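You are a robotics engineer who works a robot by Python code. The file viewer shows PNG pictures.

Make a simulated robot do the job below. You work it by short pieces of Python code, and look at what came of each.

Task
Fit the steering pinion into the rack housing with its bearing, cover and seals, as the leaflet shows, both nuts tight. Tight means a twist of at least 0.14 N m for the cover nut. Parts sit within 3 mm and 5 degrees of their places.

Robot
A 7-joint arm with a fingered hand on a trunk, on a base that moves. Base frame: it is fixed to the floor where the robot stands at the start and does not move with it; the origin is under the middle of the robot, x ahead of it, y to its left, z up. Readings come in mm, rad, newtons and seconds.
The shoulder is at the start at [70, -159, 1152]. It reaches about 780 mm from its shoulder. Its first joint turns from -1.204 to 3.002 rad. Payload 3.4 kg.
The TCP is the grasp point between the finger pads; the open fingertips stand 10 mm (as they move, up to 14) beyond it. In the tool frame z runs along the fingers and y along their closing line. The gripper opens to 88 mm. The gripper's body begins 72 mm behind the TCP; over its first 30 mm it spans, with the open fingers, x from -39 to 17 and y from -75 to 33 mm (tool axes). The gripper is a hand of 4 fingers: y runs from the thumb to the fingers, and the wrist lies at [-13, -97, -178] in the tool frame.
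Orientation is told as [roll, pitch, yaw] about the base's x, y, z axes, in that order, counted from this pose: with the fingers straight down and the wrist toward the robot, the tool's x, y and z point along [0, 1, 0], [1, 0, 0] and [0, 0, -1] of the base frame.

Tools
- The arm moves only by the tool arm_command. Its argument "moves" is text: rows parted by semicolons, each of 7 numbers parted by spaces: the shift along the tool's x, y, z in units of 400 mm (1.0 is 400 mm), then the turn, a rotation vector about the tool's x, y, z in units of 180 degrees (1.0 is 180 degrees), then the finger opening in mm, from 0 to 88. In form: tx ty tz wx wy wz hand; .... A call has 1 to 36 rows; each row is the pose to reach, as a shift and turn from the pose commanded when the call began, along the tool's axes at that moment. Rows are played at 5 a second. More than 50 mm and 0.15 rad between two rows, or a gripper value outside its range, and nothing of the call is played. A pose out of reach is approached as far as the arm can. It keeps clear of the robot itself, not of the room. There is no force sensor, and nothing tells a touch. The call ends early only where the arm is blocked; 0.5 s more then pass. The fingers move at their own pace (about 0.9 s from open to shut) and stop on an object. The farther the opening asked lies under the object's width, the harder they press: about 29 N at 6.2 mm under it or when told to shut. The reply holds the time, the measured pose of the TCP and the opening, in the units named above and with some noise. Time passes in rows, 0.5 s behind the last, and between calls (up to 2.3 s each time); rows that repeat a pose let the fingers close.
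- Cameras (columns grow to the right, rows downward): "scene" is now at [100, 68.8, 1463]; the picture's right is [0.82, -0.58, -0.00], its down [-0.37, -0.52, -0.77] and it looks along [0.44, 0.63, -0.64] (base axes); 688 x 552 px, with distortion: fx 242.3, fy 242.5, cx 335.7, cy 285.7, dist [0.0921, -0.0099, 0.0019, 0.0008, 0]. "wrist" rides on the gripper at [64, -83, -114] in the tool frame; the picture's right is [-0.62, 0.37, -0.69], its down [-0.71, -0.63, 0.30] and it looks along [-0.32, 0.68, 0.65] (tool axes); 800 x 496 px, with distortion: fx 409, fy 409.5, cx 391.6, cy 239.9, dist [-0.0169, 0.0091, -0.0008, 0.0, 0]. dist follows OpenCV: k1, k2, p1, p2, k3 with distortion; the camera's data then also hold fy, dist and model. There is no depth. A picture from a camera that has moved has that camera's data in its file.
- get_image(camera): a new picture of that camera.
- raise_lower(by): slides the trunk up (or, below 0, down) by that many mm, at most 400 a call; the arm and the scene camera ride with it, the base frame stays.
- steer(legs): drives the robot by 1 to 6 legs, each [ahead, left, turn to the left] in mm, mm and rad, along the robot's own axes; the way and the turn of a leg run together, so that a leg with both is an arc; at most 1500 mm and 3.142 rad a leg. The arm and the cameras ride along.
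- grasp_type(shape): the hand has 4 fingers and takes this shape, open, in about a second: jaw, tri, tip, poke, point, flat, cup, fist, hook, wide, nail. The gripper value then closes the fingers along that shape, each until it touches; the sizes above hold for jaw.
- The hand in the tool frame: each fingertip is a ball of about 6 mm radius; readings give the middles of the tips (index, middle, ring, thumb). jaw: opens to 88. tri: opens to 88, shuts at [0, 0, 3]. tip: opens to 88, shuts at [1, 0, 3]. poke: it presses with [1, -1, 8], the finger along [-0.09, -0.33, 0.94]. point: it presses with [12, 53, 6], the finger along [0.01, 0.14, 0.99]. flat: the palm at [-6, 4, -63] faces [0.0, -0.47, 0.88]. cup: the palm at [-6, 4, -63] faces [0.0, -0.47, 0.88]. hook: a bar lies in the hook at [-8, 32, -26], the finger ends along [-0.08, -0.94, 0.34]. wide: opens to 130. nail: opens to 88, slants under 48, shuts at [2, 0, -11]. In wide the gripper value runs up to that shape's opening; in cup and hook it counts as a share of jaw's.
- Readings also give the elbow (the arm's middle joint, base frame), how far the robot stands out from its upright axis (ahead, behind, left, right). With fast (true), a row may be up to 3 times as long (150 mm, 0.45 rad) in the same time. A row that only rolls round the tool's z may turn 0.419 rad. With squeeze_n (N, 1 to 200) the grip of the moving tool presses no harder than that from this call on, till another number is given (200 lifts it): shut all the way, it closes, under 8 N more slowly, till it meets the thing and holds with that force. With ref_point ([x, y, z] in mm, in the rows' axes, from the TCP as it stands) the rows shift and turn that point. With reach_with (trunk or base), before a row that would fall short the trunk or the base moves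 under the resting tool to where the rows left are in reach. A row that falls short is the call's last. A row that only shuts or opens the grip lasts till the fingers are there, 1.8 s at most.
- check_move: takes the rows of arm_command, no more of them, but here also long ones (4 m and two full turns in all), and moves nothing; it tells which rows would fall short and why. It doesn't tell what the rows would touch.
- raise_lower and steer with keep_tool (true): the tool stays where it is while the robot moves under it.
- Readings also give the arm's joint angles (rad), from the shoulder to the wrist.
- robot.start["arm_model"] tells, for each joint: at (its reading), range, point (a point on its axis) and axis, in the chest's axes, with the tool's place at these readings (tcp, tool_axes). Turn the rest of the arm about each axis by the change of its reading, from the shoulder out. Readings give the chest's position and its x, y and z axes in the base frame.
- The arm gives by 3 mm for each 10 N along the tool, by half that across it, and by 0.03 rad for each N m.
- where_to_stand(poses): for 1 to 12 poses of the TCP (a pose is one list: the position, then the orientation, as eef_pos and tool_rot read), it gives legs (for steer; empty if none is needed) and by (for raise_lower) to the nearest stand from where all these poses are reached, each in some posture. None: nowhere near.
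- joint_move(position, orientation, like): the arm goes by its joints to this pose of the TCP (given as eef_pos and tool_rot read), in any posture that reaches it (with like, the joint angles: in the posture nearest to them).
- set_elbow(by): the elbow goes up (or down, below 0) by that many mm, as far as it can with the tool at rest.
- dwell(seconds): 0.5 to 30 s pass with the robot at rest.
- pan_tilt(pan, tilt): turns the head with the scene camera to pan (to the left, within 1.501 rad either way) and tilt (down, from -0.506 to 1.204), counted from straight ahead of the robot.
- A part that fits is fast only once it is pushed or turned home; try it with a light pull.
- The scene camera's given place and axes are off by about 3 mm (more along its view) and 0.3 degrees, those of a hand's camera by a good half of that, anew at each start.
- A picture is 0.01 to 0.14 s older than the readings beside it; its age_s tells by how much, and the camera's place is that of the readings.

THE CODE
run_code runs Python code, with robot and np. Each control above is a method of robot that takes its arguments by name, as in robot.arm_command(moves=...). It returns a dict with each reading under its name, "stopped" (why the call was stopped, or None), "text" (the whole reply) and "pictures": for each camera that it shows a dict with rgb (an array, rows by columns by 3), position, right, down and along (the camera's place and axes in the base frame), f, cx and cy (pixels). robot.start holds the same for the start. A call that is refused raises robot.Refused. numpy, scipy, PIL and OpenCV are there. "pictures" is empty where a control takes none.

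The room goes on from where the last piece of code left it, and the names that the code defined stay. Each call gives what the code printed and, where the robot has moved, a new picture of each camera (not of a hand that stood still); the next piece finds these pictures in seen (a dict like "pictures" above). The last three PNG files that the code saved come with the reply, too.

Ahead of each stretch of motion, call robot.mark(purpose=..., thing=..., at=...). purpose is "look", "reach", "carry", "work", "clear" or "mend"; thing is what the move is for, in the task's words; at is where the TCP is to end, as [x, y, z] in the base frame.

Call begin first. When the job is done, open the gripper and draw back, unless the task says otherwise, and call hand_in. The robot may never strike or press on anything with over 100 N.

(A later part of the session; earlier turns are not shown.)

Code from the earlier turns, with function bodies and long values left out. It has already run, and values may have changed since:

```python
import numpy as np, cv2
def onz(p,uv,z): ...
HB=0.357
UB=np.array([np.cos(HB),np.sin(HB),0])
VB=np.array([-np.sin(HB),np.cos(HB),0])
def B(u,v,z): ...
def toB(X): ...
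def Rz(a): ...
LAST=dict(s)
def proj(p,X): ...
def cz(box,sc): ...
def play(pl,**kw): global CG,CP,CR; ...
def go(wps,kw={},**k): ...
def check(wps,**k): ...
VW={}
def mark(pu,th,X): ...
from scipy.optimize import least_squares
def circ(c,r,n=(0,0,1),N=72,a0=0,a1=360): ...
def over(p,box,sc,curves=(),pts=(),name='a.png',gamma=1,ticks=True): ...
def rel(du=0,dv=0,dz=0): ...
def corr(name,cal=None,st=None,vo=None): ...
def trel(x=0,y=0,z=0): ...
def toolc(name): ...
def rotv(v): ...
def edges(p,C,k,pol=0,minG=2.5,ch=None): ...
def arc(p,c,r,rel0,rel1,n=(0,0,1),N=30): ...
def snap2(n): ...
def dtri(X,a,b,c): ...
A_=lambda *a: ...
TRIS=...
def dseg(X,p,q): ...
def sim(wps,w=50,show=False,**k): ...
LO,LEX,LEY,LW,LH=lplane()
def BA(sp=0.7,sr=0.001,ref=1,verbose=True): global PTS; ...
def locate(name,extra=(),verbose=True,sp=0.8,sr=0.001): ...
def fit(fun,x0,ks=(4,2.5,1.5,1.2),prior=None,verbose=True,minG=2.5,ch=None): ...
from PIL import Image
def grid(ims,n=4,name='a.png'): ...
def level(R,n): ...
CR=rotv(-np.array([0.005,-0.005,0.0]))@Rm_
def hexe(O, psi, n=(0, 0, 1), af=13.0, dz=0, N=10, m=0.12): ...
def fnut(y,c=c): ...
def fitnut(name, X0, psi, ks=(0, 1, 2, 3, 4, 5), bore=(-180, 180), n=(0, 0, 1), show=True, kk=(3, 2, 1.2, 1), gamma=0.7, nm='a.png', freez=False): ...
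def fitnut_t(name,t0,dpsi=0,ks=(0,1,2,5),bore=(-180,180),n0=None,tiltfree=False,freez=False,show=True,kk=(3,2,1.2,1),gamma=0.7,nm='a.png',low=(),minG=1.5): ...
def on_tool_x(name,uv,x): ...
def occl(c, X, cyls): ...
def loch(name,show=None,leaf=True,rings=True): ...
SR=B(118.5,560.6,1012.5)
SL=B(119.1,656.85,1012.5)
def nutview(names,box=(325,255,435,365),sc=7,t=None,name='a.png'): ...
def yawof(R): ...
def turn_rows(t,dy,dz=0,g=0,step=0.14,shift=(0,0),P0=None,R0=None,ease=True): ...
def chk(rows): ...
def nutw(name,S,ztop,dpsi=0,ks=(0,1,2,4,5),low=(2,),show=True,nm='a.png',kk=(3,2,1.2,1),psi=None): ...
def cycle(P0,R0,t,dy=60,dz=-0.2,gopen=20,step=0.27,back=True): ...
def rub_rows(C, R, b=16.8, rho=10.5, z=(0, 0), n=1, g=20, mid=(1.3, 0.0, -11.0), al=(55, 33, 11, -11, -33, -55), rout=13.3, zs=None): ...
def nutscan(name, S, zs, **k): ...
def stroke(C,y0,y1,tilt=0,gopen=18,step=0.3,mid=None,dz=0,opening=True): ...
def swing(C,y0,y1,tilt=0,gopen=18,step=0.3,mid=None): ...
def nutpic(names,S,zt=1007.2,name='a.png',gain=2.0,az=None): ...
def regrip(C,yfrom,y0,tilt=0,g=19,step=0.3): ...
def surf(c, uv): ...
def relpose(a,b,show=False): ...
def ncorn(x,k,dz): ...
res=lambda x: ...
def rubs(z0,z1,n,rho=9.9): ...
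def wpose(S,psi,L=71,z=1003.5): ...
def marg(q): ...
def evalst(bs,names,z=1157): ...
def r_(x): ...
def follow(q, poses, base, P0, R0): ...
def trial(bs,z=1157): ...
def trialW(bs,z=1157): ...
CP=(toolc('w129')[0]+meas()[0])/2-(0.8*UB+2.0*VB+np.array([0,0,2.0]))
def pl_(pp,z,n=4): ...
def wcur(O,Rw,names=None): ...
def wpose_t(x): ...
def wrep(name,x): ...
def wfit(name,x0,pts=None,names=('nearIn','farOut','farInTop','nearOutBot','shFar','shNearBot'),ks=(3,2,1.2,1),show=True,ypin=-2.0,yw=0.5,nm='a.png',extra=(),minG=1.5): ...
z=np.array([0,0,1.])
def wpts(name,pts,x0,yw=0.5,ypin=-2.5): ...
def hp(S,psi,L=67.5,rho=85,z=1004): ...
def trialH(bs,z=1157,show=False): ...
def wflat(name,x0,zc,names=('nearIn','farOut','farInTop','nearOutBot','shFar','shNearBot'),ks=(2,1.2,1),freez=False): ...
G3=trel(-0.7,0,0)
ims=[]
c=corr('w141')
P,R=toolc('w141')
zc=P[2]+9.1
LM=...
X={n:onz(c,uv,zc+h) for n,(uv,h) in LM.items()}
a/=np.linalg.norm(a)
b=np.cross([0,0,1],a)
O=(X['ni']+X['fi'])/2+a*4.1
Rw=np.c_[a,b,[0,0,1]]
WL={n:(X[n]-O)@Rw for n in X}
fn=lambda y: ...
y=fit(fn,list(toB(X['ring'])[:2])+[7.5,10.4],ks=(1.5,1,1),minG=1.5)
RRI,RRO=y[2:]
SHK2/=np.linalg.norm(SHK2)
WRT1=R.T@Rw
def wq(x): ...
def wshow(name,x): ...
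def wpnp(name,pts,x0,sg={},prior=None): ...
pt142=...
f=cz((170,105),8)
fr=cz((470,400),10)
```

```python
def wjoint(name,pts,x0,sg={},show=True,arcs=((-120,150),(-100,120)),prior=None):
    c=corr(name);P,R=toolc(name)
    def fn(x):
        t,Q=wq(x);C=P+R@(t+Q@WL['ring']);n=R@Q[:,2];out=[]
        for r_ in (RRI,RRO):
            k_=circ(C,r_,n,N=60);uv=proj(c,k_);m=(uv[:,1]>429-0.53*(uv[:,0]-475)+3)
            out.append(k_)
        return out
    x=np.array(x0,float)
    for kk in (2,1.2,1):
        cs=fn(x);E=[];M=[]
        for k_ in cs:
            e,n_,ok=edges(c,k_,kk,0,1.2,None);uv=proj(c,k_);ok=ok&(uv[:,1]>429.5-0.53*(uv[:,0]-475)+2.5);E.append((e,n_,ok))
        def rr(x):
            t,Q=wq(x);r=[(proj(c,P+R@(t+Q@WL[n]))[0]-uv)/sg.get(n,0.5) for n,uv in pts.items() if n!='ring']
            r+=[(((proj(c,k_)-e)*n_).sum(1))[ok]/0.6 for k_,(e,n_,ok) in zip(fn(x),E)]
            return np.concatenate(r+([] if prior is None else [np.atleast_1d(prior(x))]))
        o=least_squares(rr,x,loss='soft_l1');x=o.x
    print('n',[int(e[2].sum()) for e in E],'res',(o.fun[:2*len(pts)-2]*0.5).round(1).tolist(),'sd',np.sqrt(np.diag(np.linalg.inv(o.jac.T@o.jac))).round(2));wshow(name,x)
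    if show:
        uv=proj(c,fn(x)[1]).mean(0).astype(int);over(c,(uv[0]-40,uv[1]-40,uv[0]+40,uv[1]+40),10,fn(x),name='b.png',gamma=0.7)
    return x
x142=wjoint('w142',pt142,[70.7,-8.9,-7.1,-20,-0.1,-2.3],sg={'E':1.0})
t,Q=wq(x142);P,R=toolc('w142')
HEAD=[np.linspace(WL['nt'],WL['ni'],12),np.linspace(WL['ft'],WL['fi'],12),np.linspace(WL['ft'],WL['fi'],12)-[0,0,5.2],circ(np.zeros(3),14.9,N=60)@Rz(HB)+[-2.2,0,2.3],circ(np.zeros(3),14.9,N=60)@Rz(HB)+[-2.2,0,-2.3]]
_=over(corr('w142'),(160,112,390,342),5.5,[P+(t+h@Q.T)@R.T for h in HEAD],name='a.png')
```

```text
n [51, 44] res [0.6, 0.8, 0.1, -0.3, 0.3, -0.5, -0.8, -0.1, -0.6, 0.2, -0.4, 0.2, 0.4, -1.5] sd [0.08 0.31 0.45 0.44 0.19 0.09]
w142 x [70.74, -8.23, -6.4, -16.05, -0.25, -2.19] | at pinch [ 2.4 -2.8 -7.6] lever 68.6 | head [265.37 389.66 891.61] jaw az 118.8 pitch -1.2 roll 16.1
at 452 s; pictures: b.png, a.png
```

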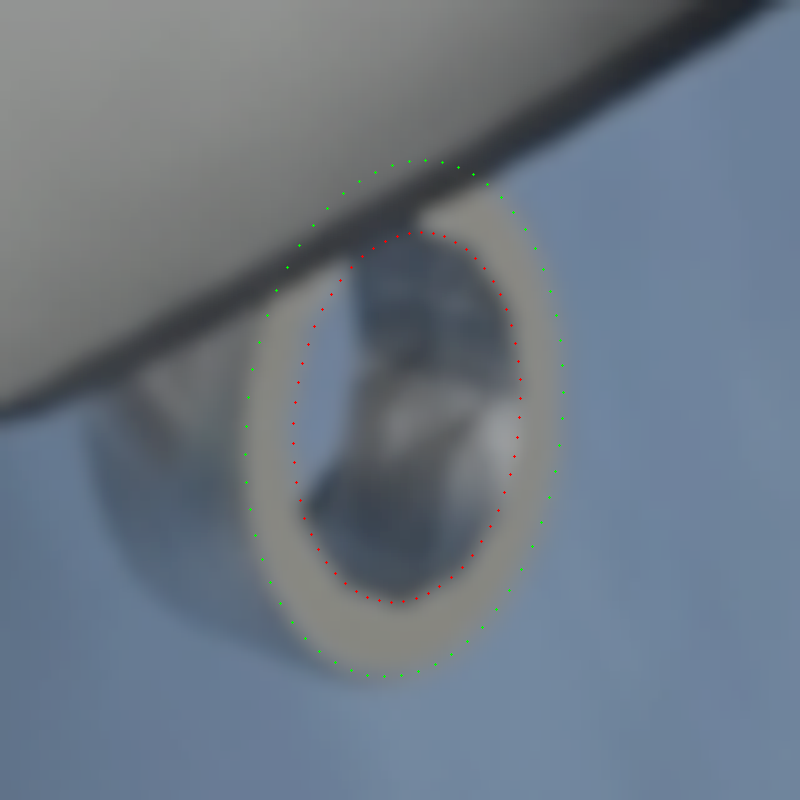

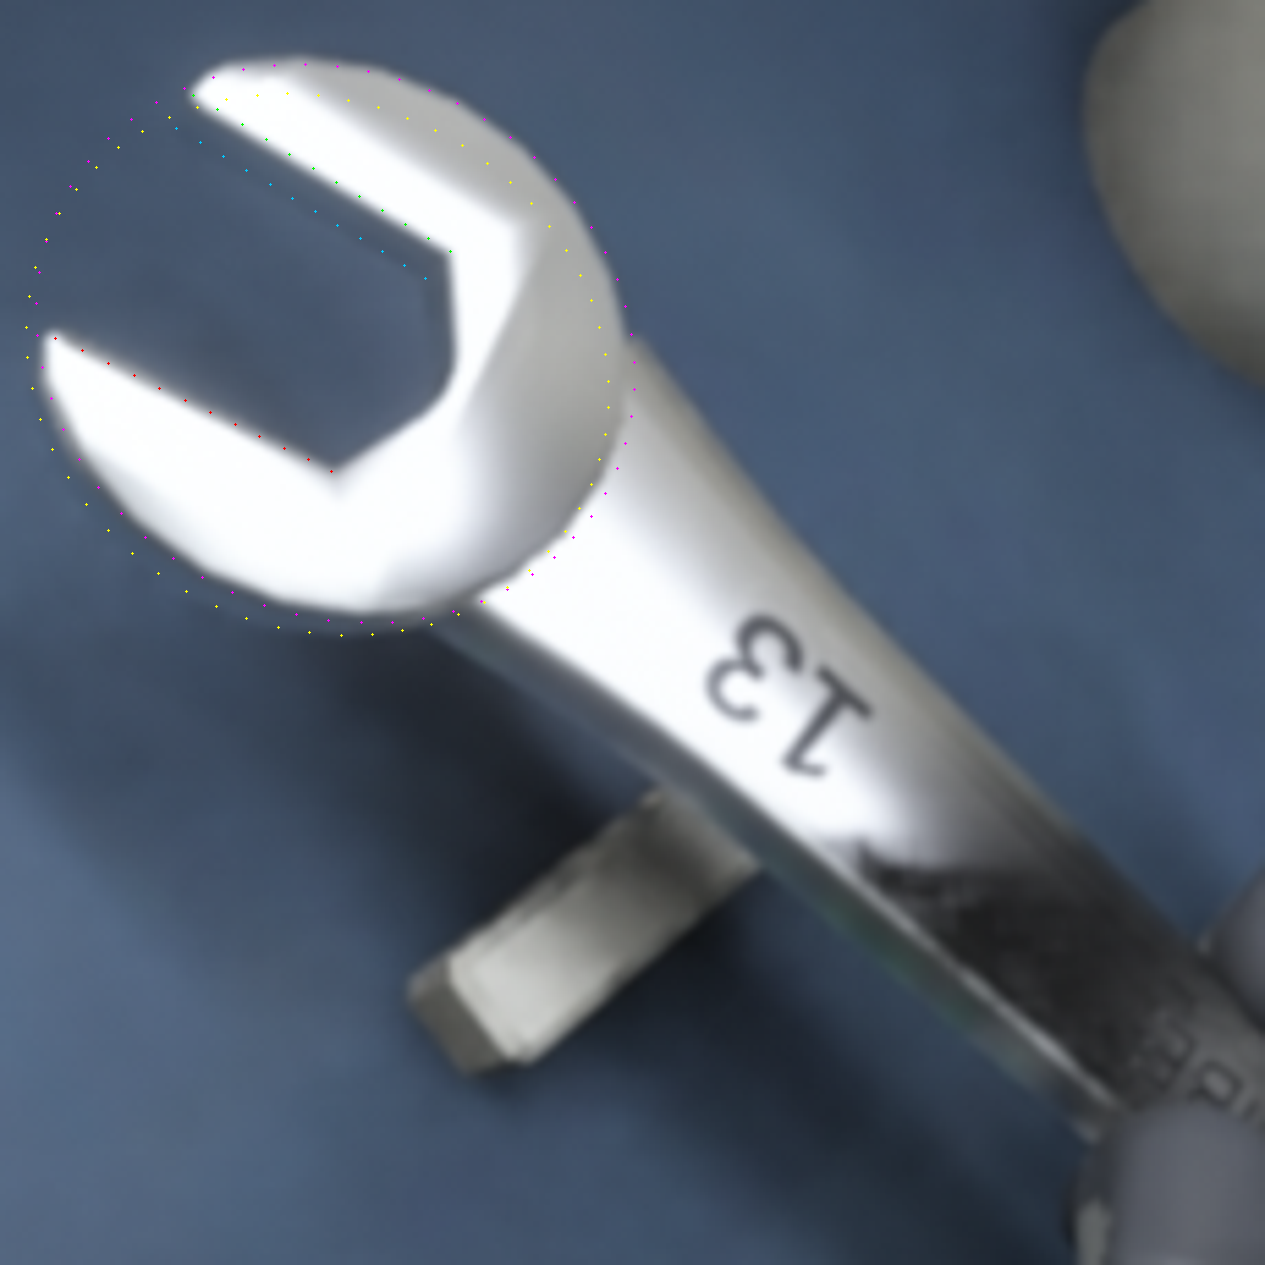

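```python
def hand_for(x,O,az):
    t,Q=wq(x);R=Rz(HB+np.radians(az))@Q.T;return O-R@t,R
def jawdir(az): return Rz(HB+np.radians(az))[:,0]
ZW=1004.4
def wp_(S,az,back=0,dz=0,x=None):
    P,R=hand_for(x142 if x is None else x,np.r_[S[:2],ZW+dz]-back*jawdir(az),az);return (P,R,0)
for nm,seq in (('R73',[wp_(SR,73.5,45,12),wp_(SR,73.5,22),wp_(SR,73.5),wp_(SR,45),wp_(SR,45,25)]),('R13',[wp_(SR,13.5,45,12),wp_(SR,13.5,22),wp_(SR,13.5),wp_(SR,-15),wp_(SR,-15,25)])):
    ws=[(rel(-20,10,50),CR,0),(B(150,400,1010),seq[0][1],0)]+seq+[wp_(SL,0,45,5),wp_(SL,0,22),wp_(SL,0),wp_(SL,-45),wp_(SL,-45,25)]
    print(nm,[toB(w[0]).round(0).tolist() for w in ws]);sim(ws,w=12);check(ws)
```

```text
R73 [[264.0, 328.0, 934.0], [150.0, 400.0, 1010.0], [69.0, 457.0, 1008.0], [76.0, 479.0, 996.0], [82.0, 500.0, 996.0], [57.0, 525.0, 996.0], [40.0, 507.0, 996.0], [5.0, 675.0, 1001.0], [28.0, 675.0, 996.0], [50.0, 675.0, 996.0], [83.0, 718.0, 996.0], [65.0, 736.0, 996.0]]
min clear arm(leaf,obj) hand(leaf,obj) armz [154  38  84 -17 162] ikerr 10 q [ 1.73 -0.4   1.53  1.07  2.1   1.65  1.27]
32 rows: would fall short: row 31, 32 (row 31: joint 2 at its end (1 is at the shoulder); short by 12.0 mm and 0.052 rad; no clear posture reaches the last pose from here; it does with the base 71.0 mm ahead and 71.0 to the left; it does with the tool turned by [0.192, -0.175, 0.0] rad about the base axes; with reach_with the robot looks for a place from which the rows are in reach)
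fingertips at the last pose, as now bent (base frame): [[312.0, 771.0, 1002.0], [304.0, 777.0, 1041.0], [294.0, 787.0, 1048.0], [325.0, 785.0, 1009.0]]
R13 [[264.0, 328.0, 934.0], [150.0, 400.0, 1010.0], [4.0, 551.0, 1008.0], [26.0, 557.0, 996.0], [47.0, 562.0, 996.0], [57.0, 596.0, 996.0], [33.0, 602.0, 996.0], [5.0, 675.0, 1001.0], [28.0, 675.0, 996.0], [50.0, 675.0, 996.0], [83.0, 718.0, 996.0], [65.0, 736.0, 996.0]]
min clear arm(leaf,obj) hand(leaf,obj) armz [154  38  86 -17 162] ikerr 10 q [ 1.73 -0.4   1.53  1.07  2.1   1.65  1.27]
38 rows: would fall short: row 35, 36 (row 35: joint 2 at its end (1 is at the shoulder); short by 12.0 mm and 0.052 rad; no clear posture reaches the last pose from here; it does with the base 71.0 mm ahead and 71.0 to the left; it does with the tool turned by [0.192, -0.175, 0.0] rad about the base axes; with reach_with the robot looks for a place from which the rows are in reach)
fingertips at the last pose, as now bent (base frame): [[312.0, 771.0, 1002.0], [304.0, 777.0, 1041.0], [294.0, 787.0, 1048.0], [325.0, 785.0, 1009.0]]
at 452 s; pictures: scene, wrist
```

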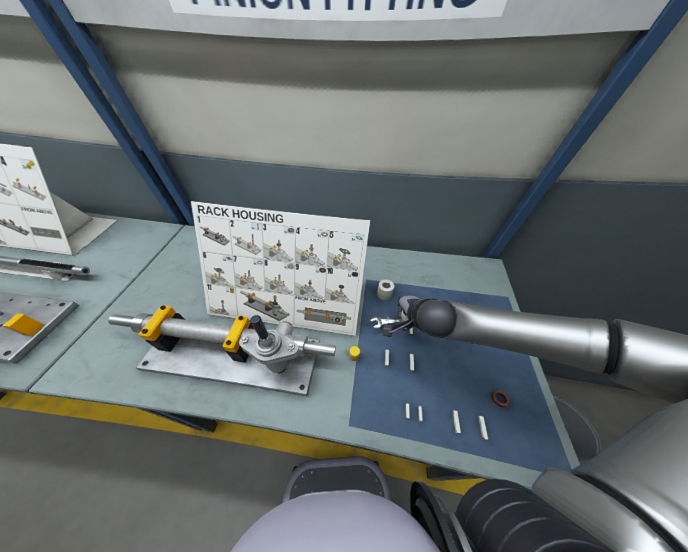

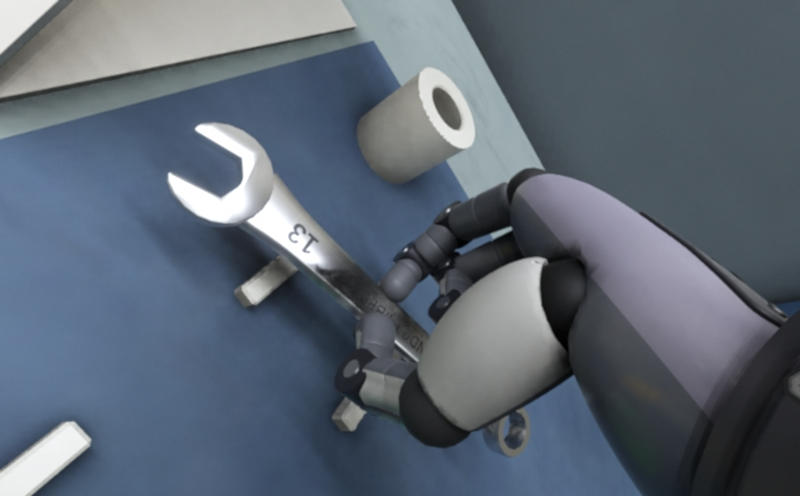

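```python
def clear(L):
    dl=min(min(dtri(X,*t) for t in TRIS)-r for X,r in L)
    do=min(min(dseg(X,A_(388,367,861),A_(388,367,895))-23,dseg(X,A_(118,609,900),A_(118,609,1089))-10)-r for X,r in L)
    return round(dl),round(do)
P,R=toolc('w142');dR=R@CR.T;OFF=0.8*UB+2.8*VB+np.array([0,0,0.0])
def cmd(w): return (w[0]-OFF,dR.T@w[1],0)
w1=cmd(wp_(SR,73.5,48,12));w2=cmd(wp_(SR,73.5,24,4))
ws=[(rel(-20,5,50),None,0),(B(150,395,1005),w1[1],0),w1,w2];k=dict(step=[25,32,30,14],blend=[25,50,12],acc=4,rstep=0.09)
sim(ws,w=12,**k);check(ws,**k);mark('carry','wrench',cmd(wp_(SR,73.5))[0]);go(ws,**k);snap2('143');print(LAST['fingertips'])
_=over(corr('w143'),(90,40,560,480),2.8,name='a.png')
```

```text
min clear arm(leaf,obj) hand(leaf,obj) armz [151 121  88  52 155] ikerr 0 q [ 2.19  0.43  1.29  2.43  1.81  1.49 -0.42]
20 rows: every row is in reach
fingertips at the last pose, as now bent (base frame): [[427.0, 538.0, 1007.0], [425.0, 528.0, 1046.0], [421.0, 515.0, 1052.0], [408.0, 542.0, 1013.0]]
t 456.5 tcp [ 76.19 479.83 999.3 ] meas-cmd [ 1.92  5.93 -1.03] rot [0.0042, -0.0085, -0.0071] w 7.3 q [2.171, 0.398, 1.309, 2.414, 1.805, 1.504, -0.4] chest z 1155.7
[[2.5, 8.1, -10.8], [-6.6, -1.4, -49.6], [-20.7, -3.8, -55.1], [2.3, -11.5, -12.3]]
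at 456 s; pictures: scene, wrist, a.png
```

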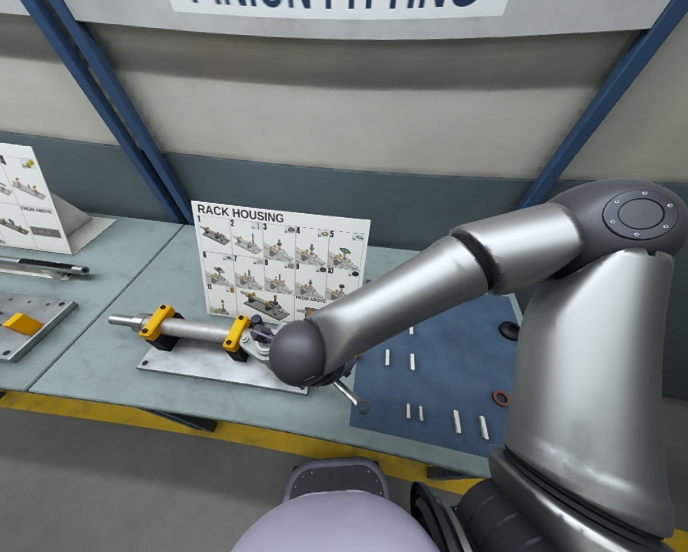

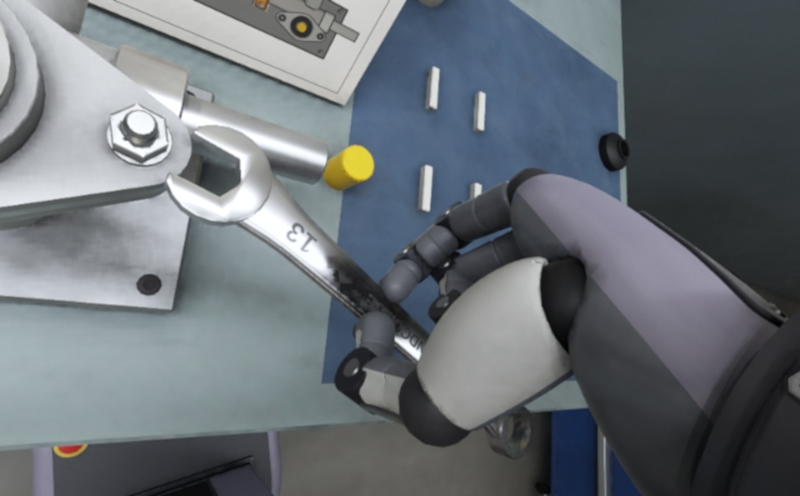

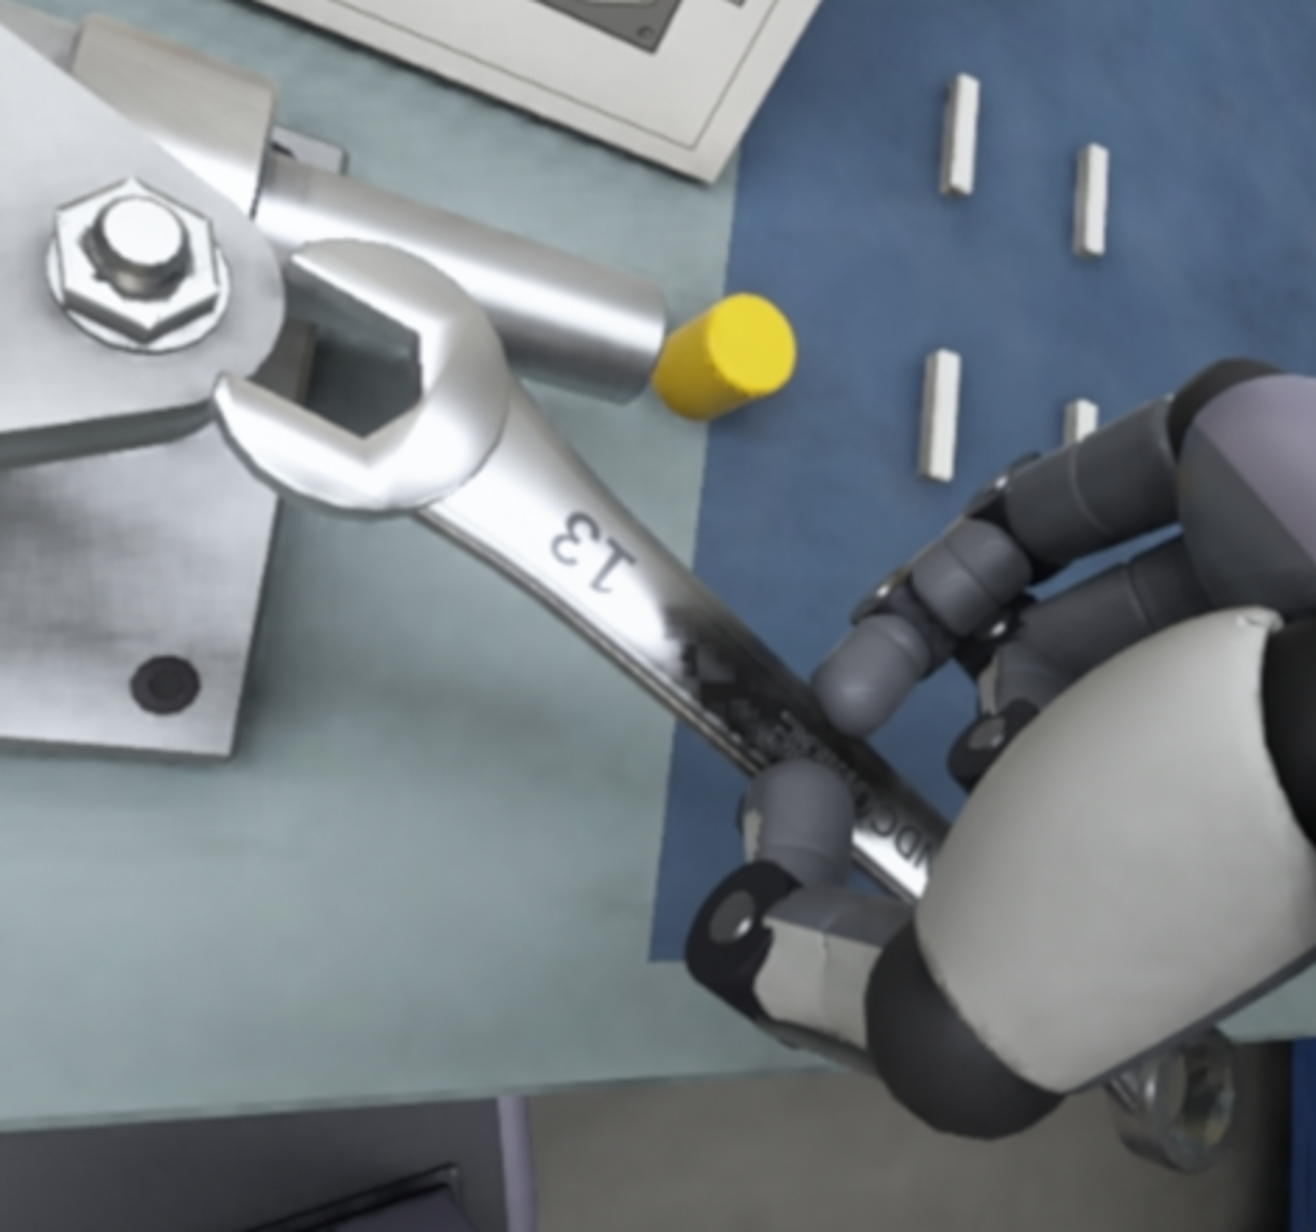

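```python
print('raw tool',toB(toolc('w143')[0]))
try: locate('w143')
except Exception as e: print(e)
print('leaflet',toB(toolc('w143')[0]))
loch('w143',leaf=False,rings=True,show=(0,0,260,260))
_=over(corr('w143'),(100,90,290,240),7,[circ(SR,3.2),np.vstack(hexe(np.r_[SR[:2],1006.7],-16.5)),circ(np.r_[SR[:2],1000.5],8)],name='b.png')
_=over(corr('w143'),(475,392,545,467),9,name='c.png',gamma=0.6)
```

```text
raw tool [ 75.91 479.15 998.79]
'nt'
leaflet [ 75.91 479.15 998.79]
loch w143 shift [ 0.83 -1.06 -0.97] pts 97 tool [ 75.09 480.22 999.75] off [ 0.82  6.32 -0.58]
at 456 s; pictures: a.png, b.png, c.png
```

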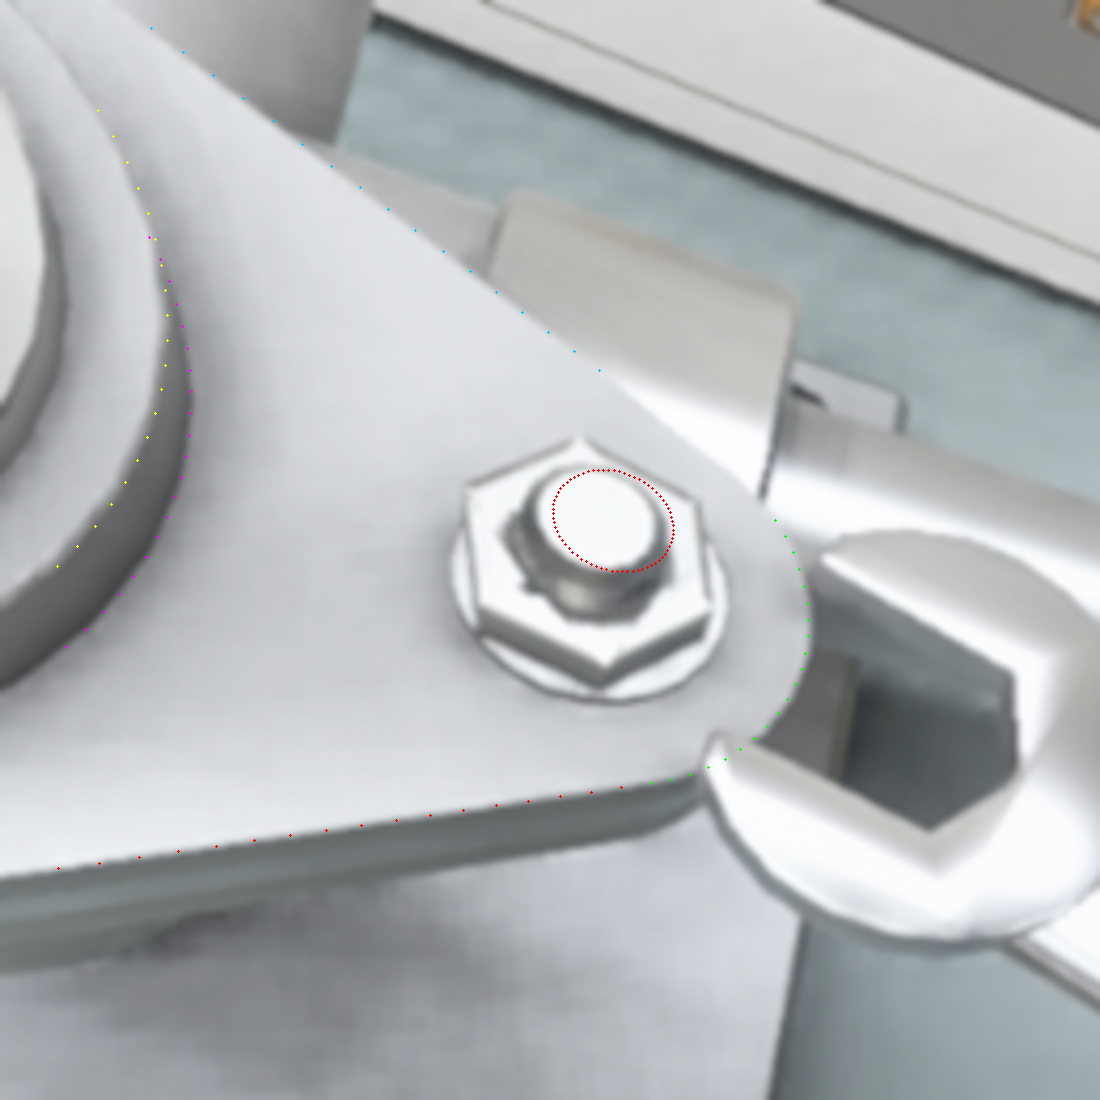

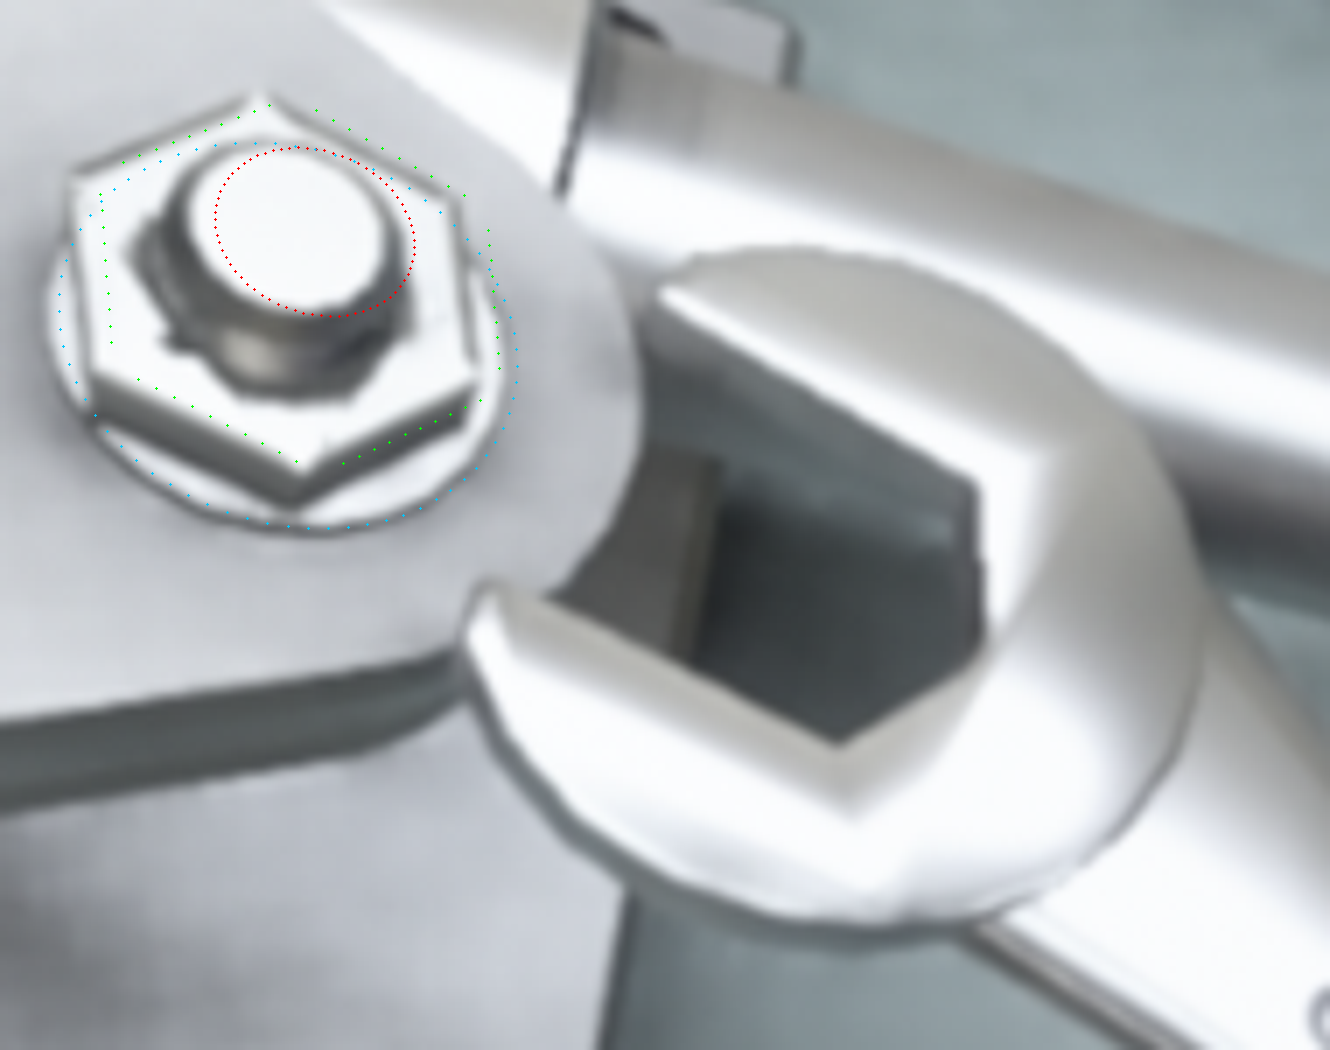

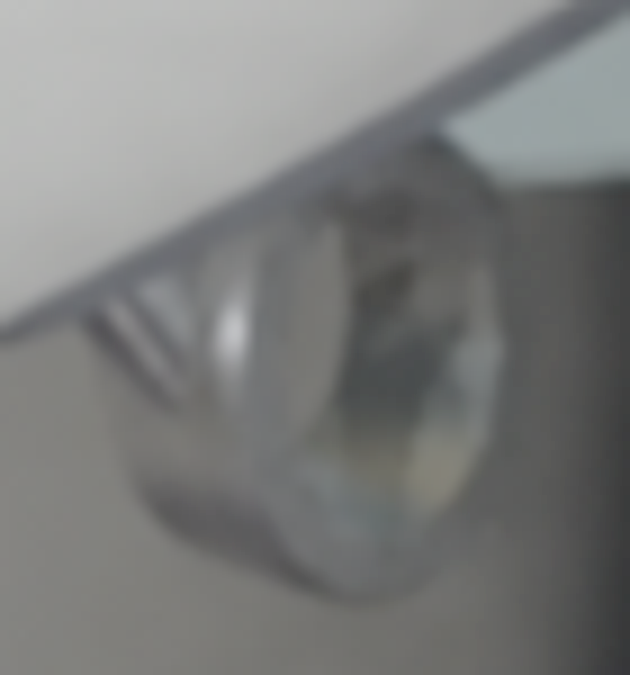

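```python
f=cz((100,90),7);fr=cz((475,392),9)
cc=[f(260,92),f(460,203),f(477,380),f(302,472),f(92,370),f(72,180)]
c=corr('w143');Xc=np.array([toB(onz(c,uv,1006.6)) for uv in cc]);ctr=Xc.mean(0);print(ctr,np.linalg.norm(Xc-ctr,axis=1).round(2),(np.degrees(np.arctan2(Xc[:,1]-ctr[1],Xc[:,0]-ctr[0]))%60).round(1))
pt143={'nt':f(490,583),'ft':f(660,292),'fi':f(977,487),'ni':f(838,748),'ring':fr(390,340)}
g=cz((90,40),2.8);pt143['three']=g(578,538);pt143['one']=g(622,552)
x143=wpnp('w143',pt143,x142,sg={'three':0.8,'one':0.8,'ring':1.0},prior=lambda x:[(x[3]+16)/1.5])
```

```text
[ 118.31  561.4  1006.6 ] [7.58 7.49 7.32 7.48 7.47 7.34] [15.3 14.8 16.1 15.1 15.4 16.5]
res [0.2, 0.5, -0.0, -0.4, 0.7, -0.7, 0.1, 0.5, 0.4, -0.1, -1.7, 0.4, -0.2, -0.1, 0.9] sd [0.07 0.39 0.54 1.13 0.29 0.18]
w143 x [70.81, -7.2, -4.25, -13.38, -2.01, -2.01] | at pinch [ 2.4 -2.2 -7.3] lever 68.7 | head [ 111.95  540.96 1005.73] jaw az 73.7 pitch -1.4 roll -2.8
at 456 s; pictures: none, as the robot has not moved
```

```python
WLM=LM;LM={}
lm=[n for n,Xp in PTS.items() if abs((Xp-PTS[list(PTS)[0]])@np.cross(LEX,LEY))>=0 and not n.startswith('stud')];print(len(lm),lm[:8],lm[-8:])
def wmove(name,x,O,az,roll=None,pitch=None):
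    # command pose that brings the held jaw to centre O with azimuth az (level), from what this picture shows
    P,R=toolc(name);t,Q=wq(x);Rw=R@Q;Ow=P+R@t
    if roll is None:
        a=Rw[:,0];dQ=Rz(HB+np.radians(az)-np.arctan2(a[1],a[0]))
    else: dQ=Rz(HB+np.radians(az))@Rw.T
    return O+dQ@(VW[name]['CP']-Ow),dQ@VW[name]['CR'],0
NR=B(118.31,561.4,1004.5);AZR=75.5
w=wmove('w143',x143,NR-14.5*jawdir(AZR),AZR);print(toB(w[0])-toB(CP))
mark('work','right nut',wmove('w143',x143,NR,AZR)[0]);go([w],step=4,acc=2);snap2('144');loch('w144',leaf=False)
_=over(corr('w144'),(115,95,290,240),7.5,name='b.png');_=over(corr('w144'),(475,392,545,467),9,name='c.png',gamma=0.6)
```

```text
83 ['bearing', 'benchbr', 'captop', 'clampB', 'clampF', 'coverL', 'coverR', 'gasketL'] ['L51', 'L52', 'L53', 'L54', 'L55', 'L56', 'L57', 'L58']
[ 4.89  5.23 -1.23]
t 457.4 tcp [ 80.94 485.42 997.9 ] meas-cmd [ 1.78  6.29 -1.2 ] rot [0.0042, -0.0093, -0.0119] w 7.3 q [2.162, 0.393, 1.304, 2.393, 1.787, 1.501, -0.438] chest z 1155.6
loch w144 shift [ 0.9  -0.2  -0.77] pts 120 tool [ 79.98 484.88 998.23] off [ 0.82  5.75 -0.87]
at 457 s; pictures: scene, wrist, b.png, c.png
```

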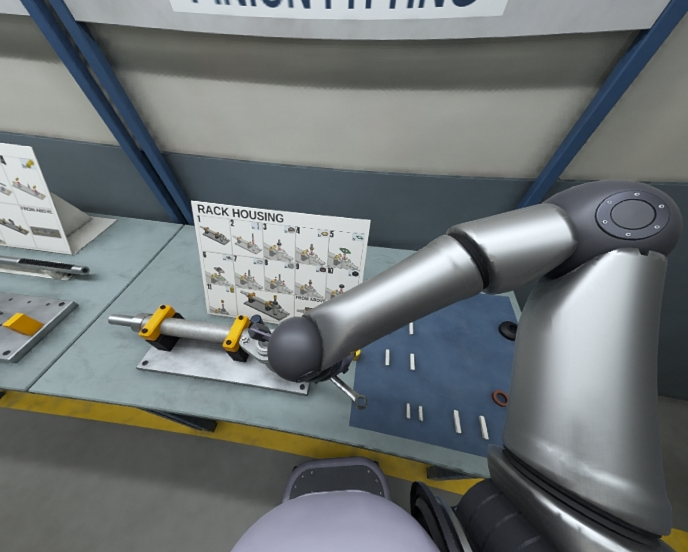

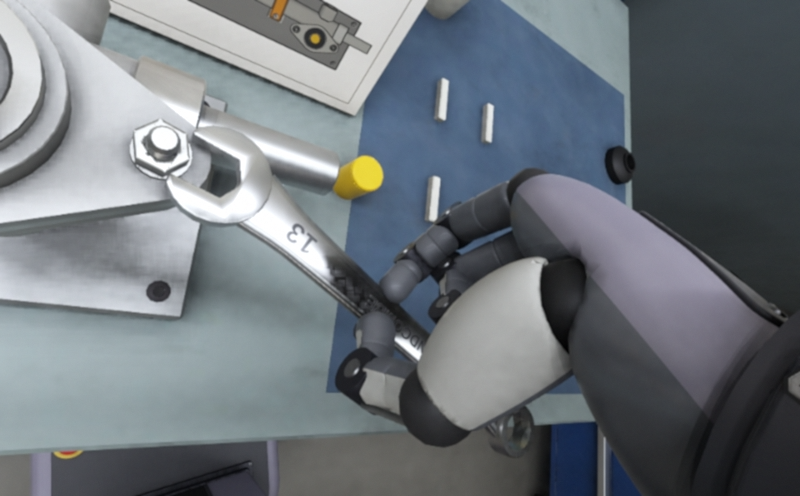

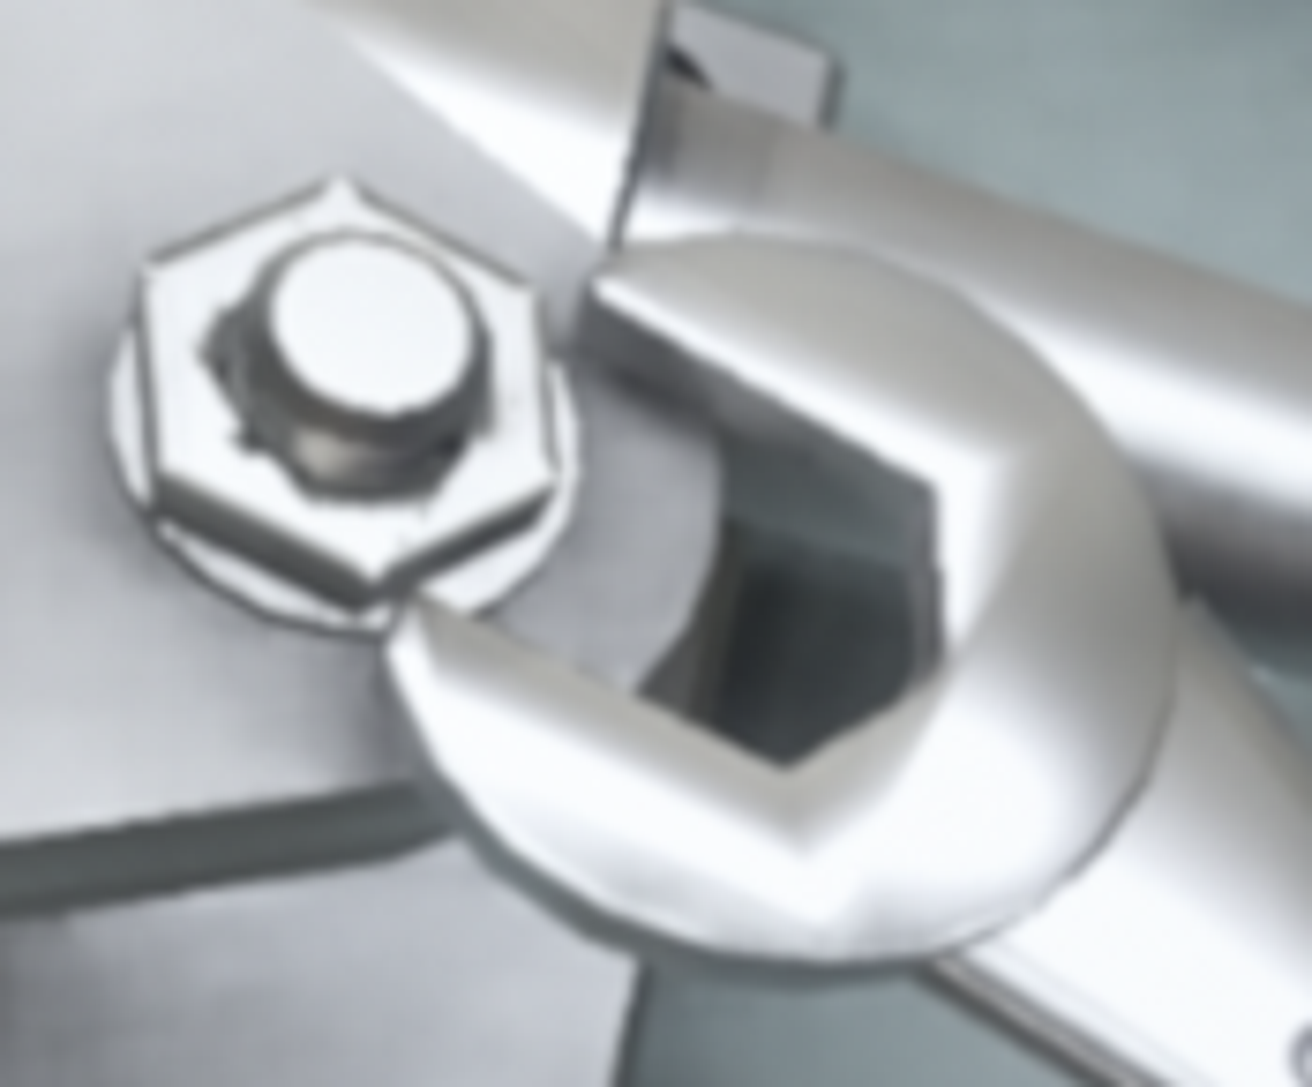

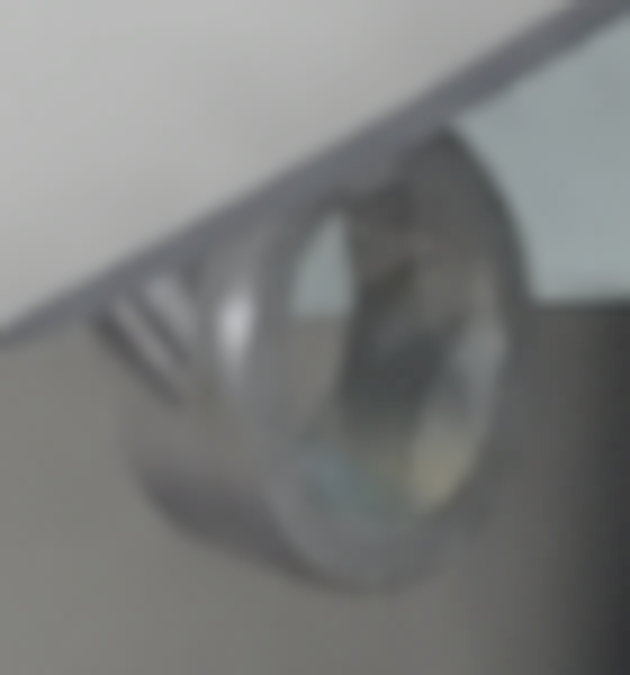

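```python
def nutfrom(name,cc,z=1006.6):
    c=corr(name);Xc=np.array([toB(onz(c,uv,z)) for uv in cc]);ctr=Xc.mean(0);an=np.degrees(np.arctan2(Xc[:,1]-ctr[1],Xc[:,0]-ctr[0]));az=np.degrees(np.angle(np.exp(6j*np.radians(an)).mean()))/6%60
    print('nut',ctr.round(2),'r',np.linalg.norm(Xc-ctr,axis=1).mean().round(2),'corner az',round(az,1));return B(*ctr),az
f=cz((115,95),7.5);fr=cz((475,392),9)
Nn,az=nutfrom('w144',[f(340,178),f(535,290),f(553,478),f(372,580),f(158,472),f(143,268)])
pt144={'nt':f(415,595),'ft':f(597,285),'fi':f(935,488),'ni':f(786,770),'ring':fr(393,337),'three':pt143['three'],'one':pt143['one']}
x144=wpnp('w144',pt144,x143,sg={'three':1.2,'one':1.2,'ring':1.0},prior=lambda x:[(x[3]+16)/1.5])
P,R=toolc('w144');Ow=P+R@x144[:3];jd=jawdir(az+60);print('along',(Nn-Ow)@jd,'left',(Nn-Ow)@np.cross(z,jd))
Nn[2]=Ow[2]
ws=[wmove('w144',x144,Nn-s*jd,az+60) for s in (12,9,6,3,0.8,0)];play(ws);snap2('145');loch('w145',leaf=False);print(LAST['fingertips'])
_=over(corr('w145'),(150,105,290,240),8.5,name='b.png');_=over(corr('w145'),(475,392,545,467),9,name='c.png',gamma=0.6)
```

```text
nut [ 118.3   561.33 1006.6 ] r 7.39 corner az 15.9
res [0.3, 0.4, -0.1, -0.4, 0.5, -0.4, -0.1, 0.3, 0.2, -0.1, -1.3, 0.3, -0.4, -0.0, 0.6] sd [0.08 0.46 0.63 1.18 0.32 0.2 ]
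w144 x [70.7, -6.5, -3.01, -14.17, -2.45, -1.89] | at pinch [ 2.4 -1.7 -6.6] lever 68.6 | head [ 115.53  546.25 1002.77] jaw az 75.1 pitch -1.9 roll -2.2
along 15.308254737250229 left 0.9857958734352495
t 458.7 tcp [ 84.17 498.09 997.8 ] meas-cmd [ 1.23  4.41 -1.3 ] rot [-0.0015, -0.009, -0.0093] w 7.3 q [2.152, 0.344, 1.306, 2.339, 1.785, 1.503, -0.463] chest z 1155.6
loch w145 shift [ 0.75 -1.36 -0.04] pts 162 tool [ 83.56 498.46 997.95] off [ 0.62  4.77 -1.15]
[[2.5, 8.1, -10.8], [-6.6, -1.4, -49.6], [-20.7, -3.8, -55.1], [2.3, -11.5, -12.3]]
at 459 s; pictures: scene, wrist, b.png, c.png
```

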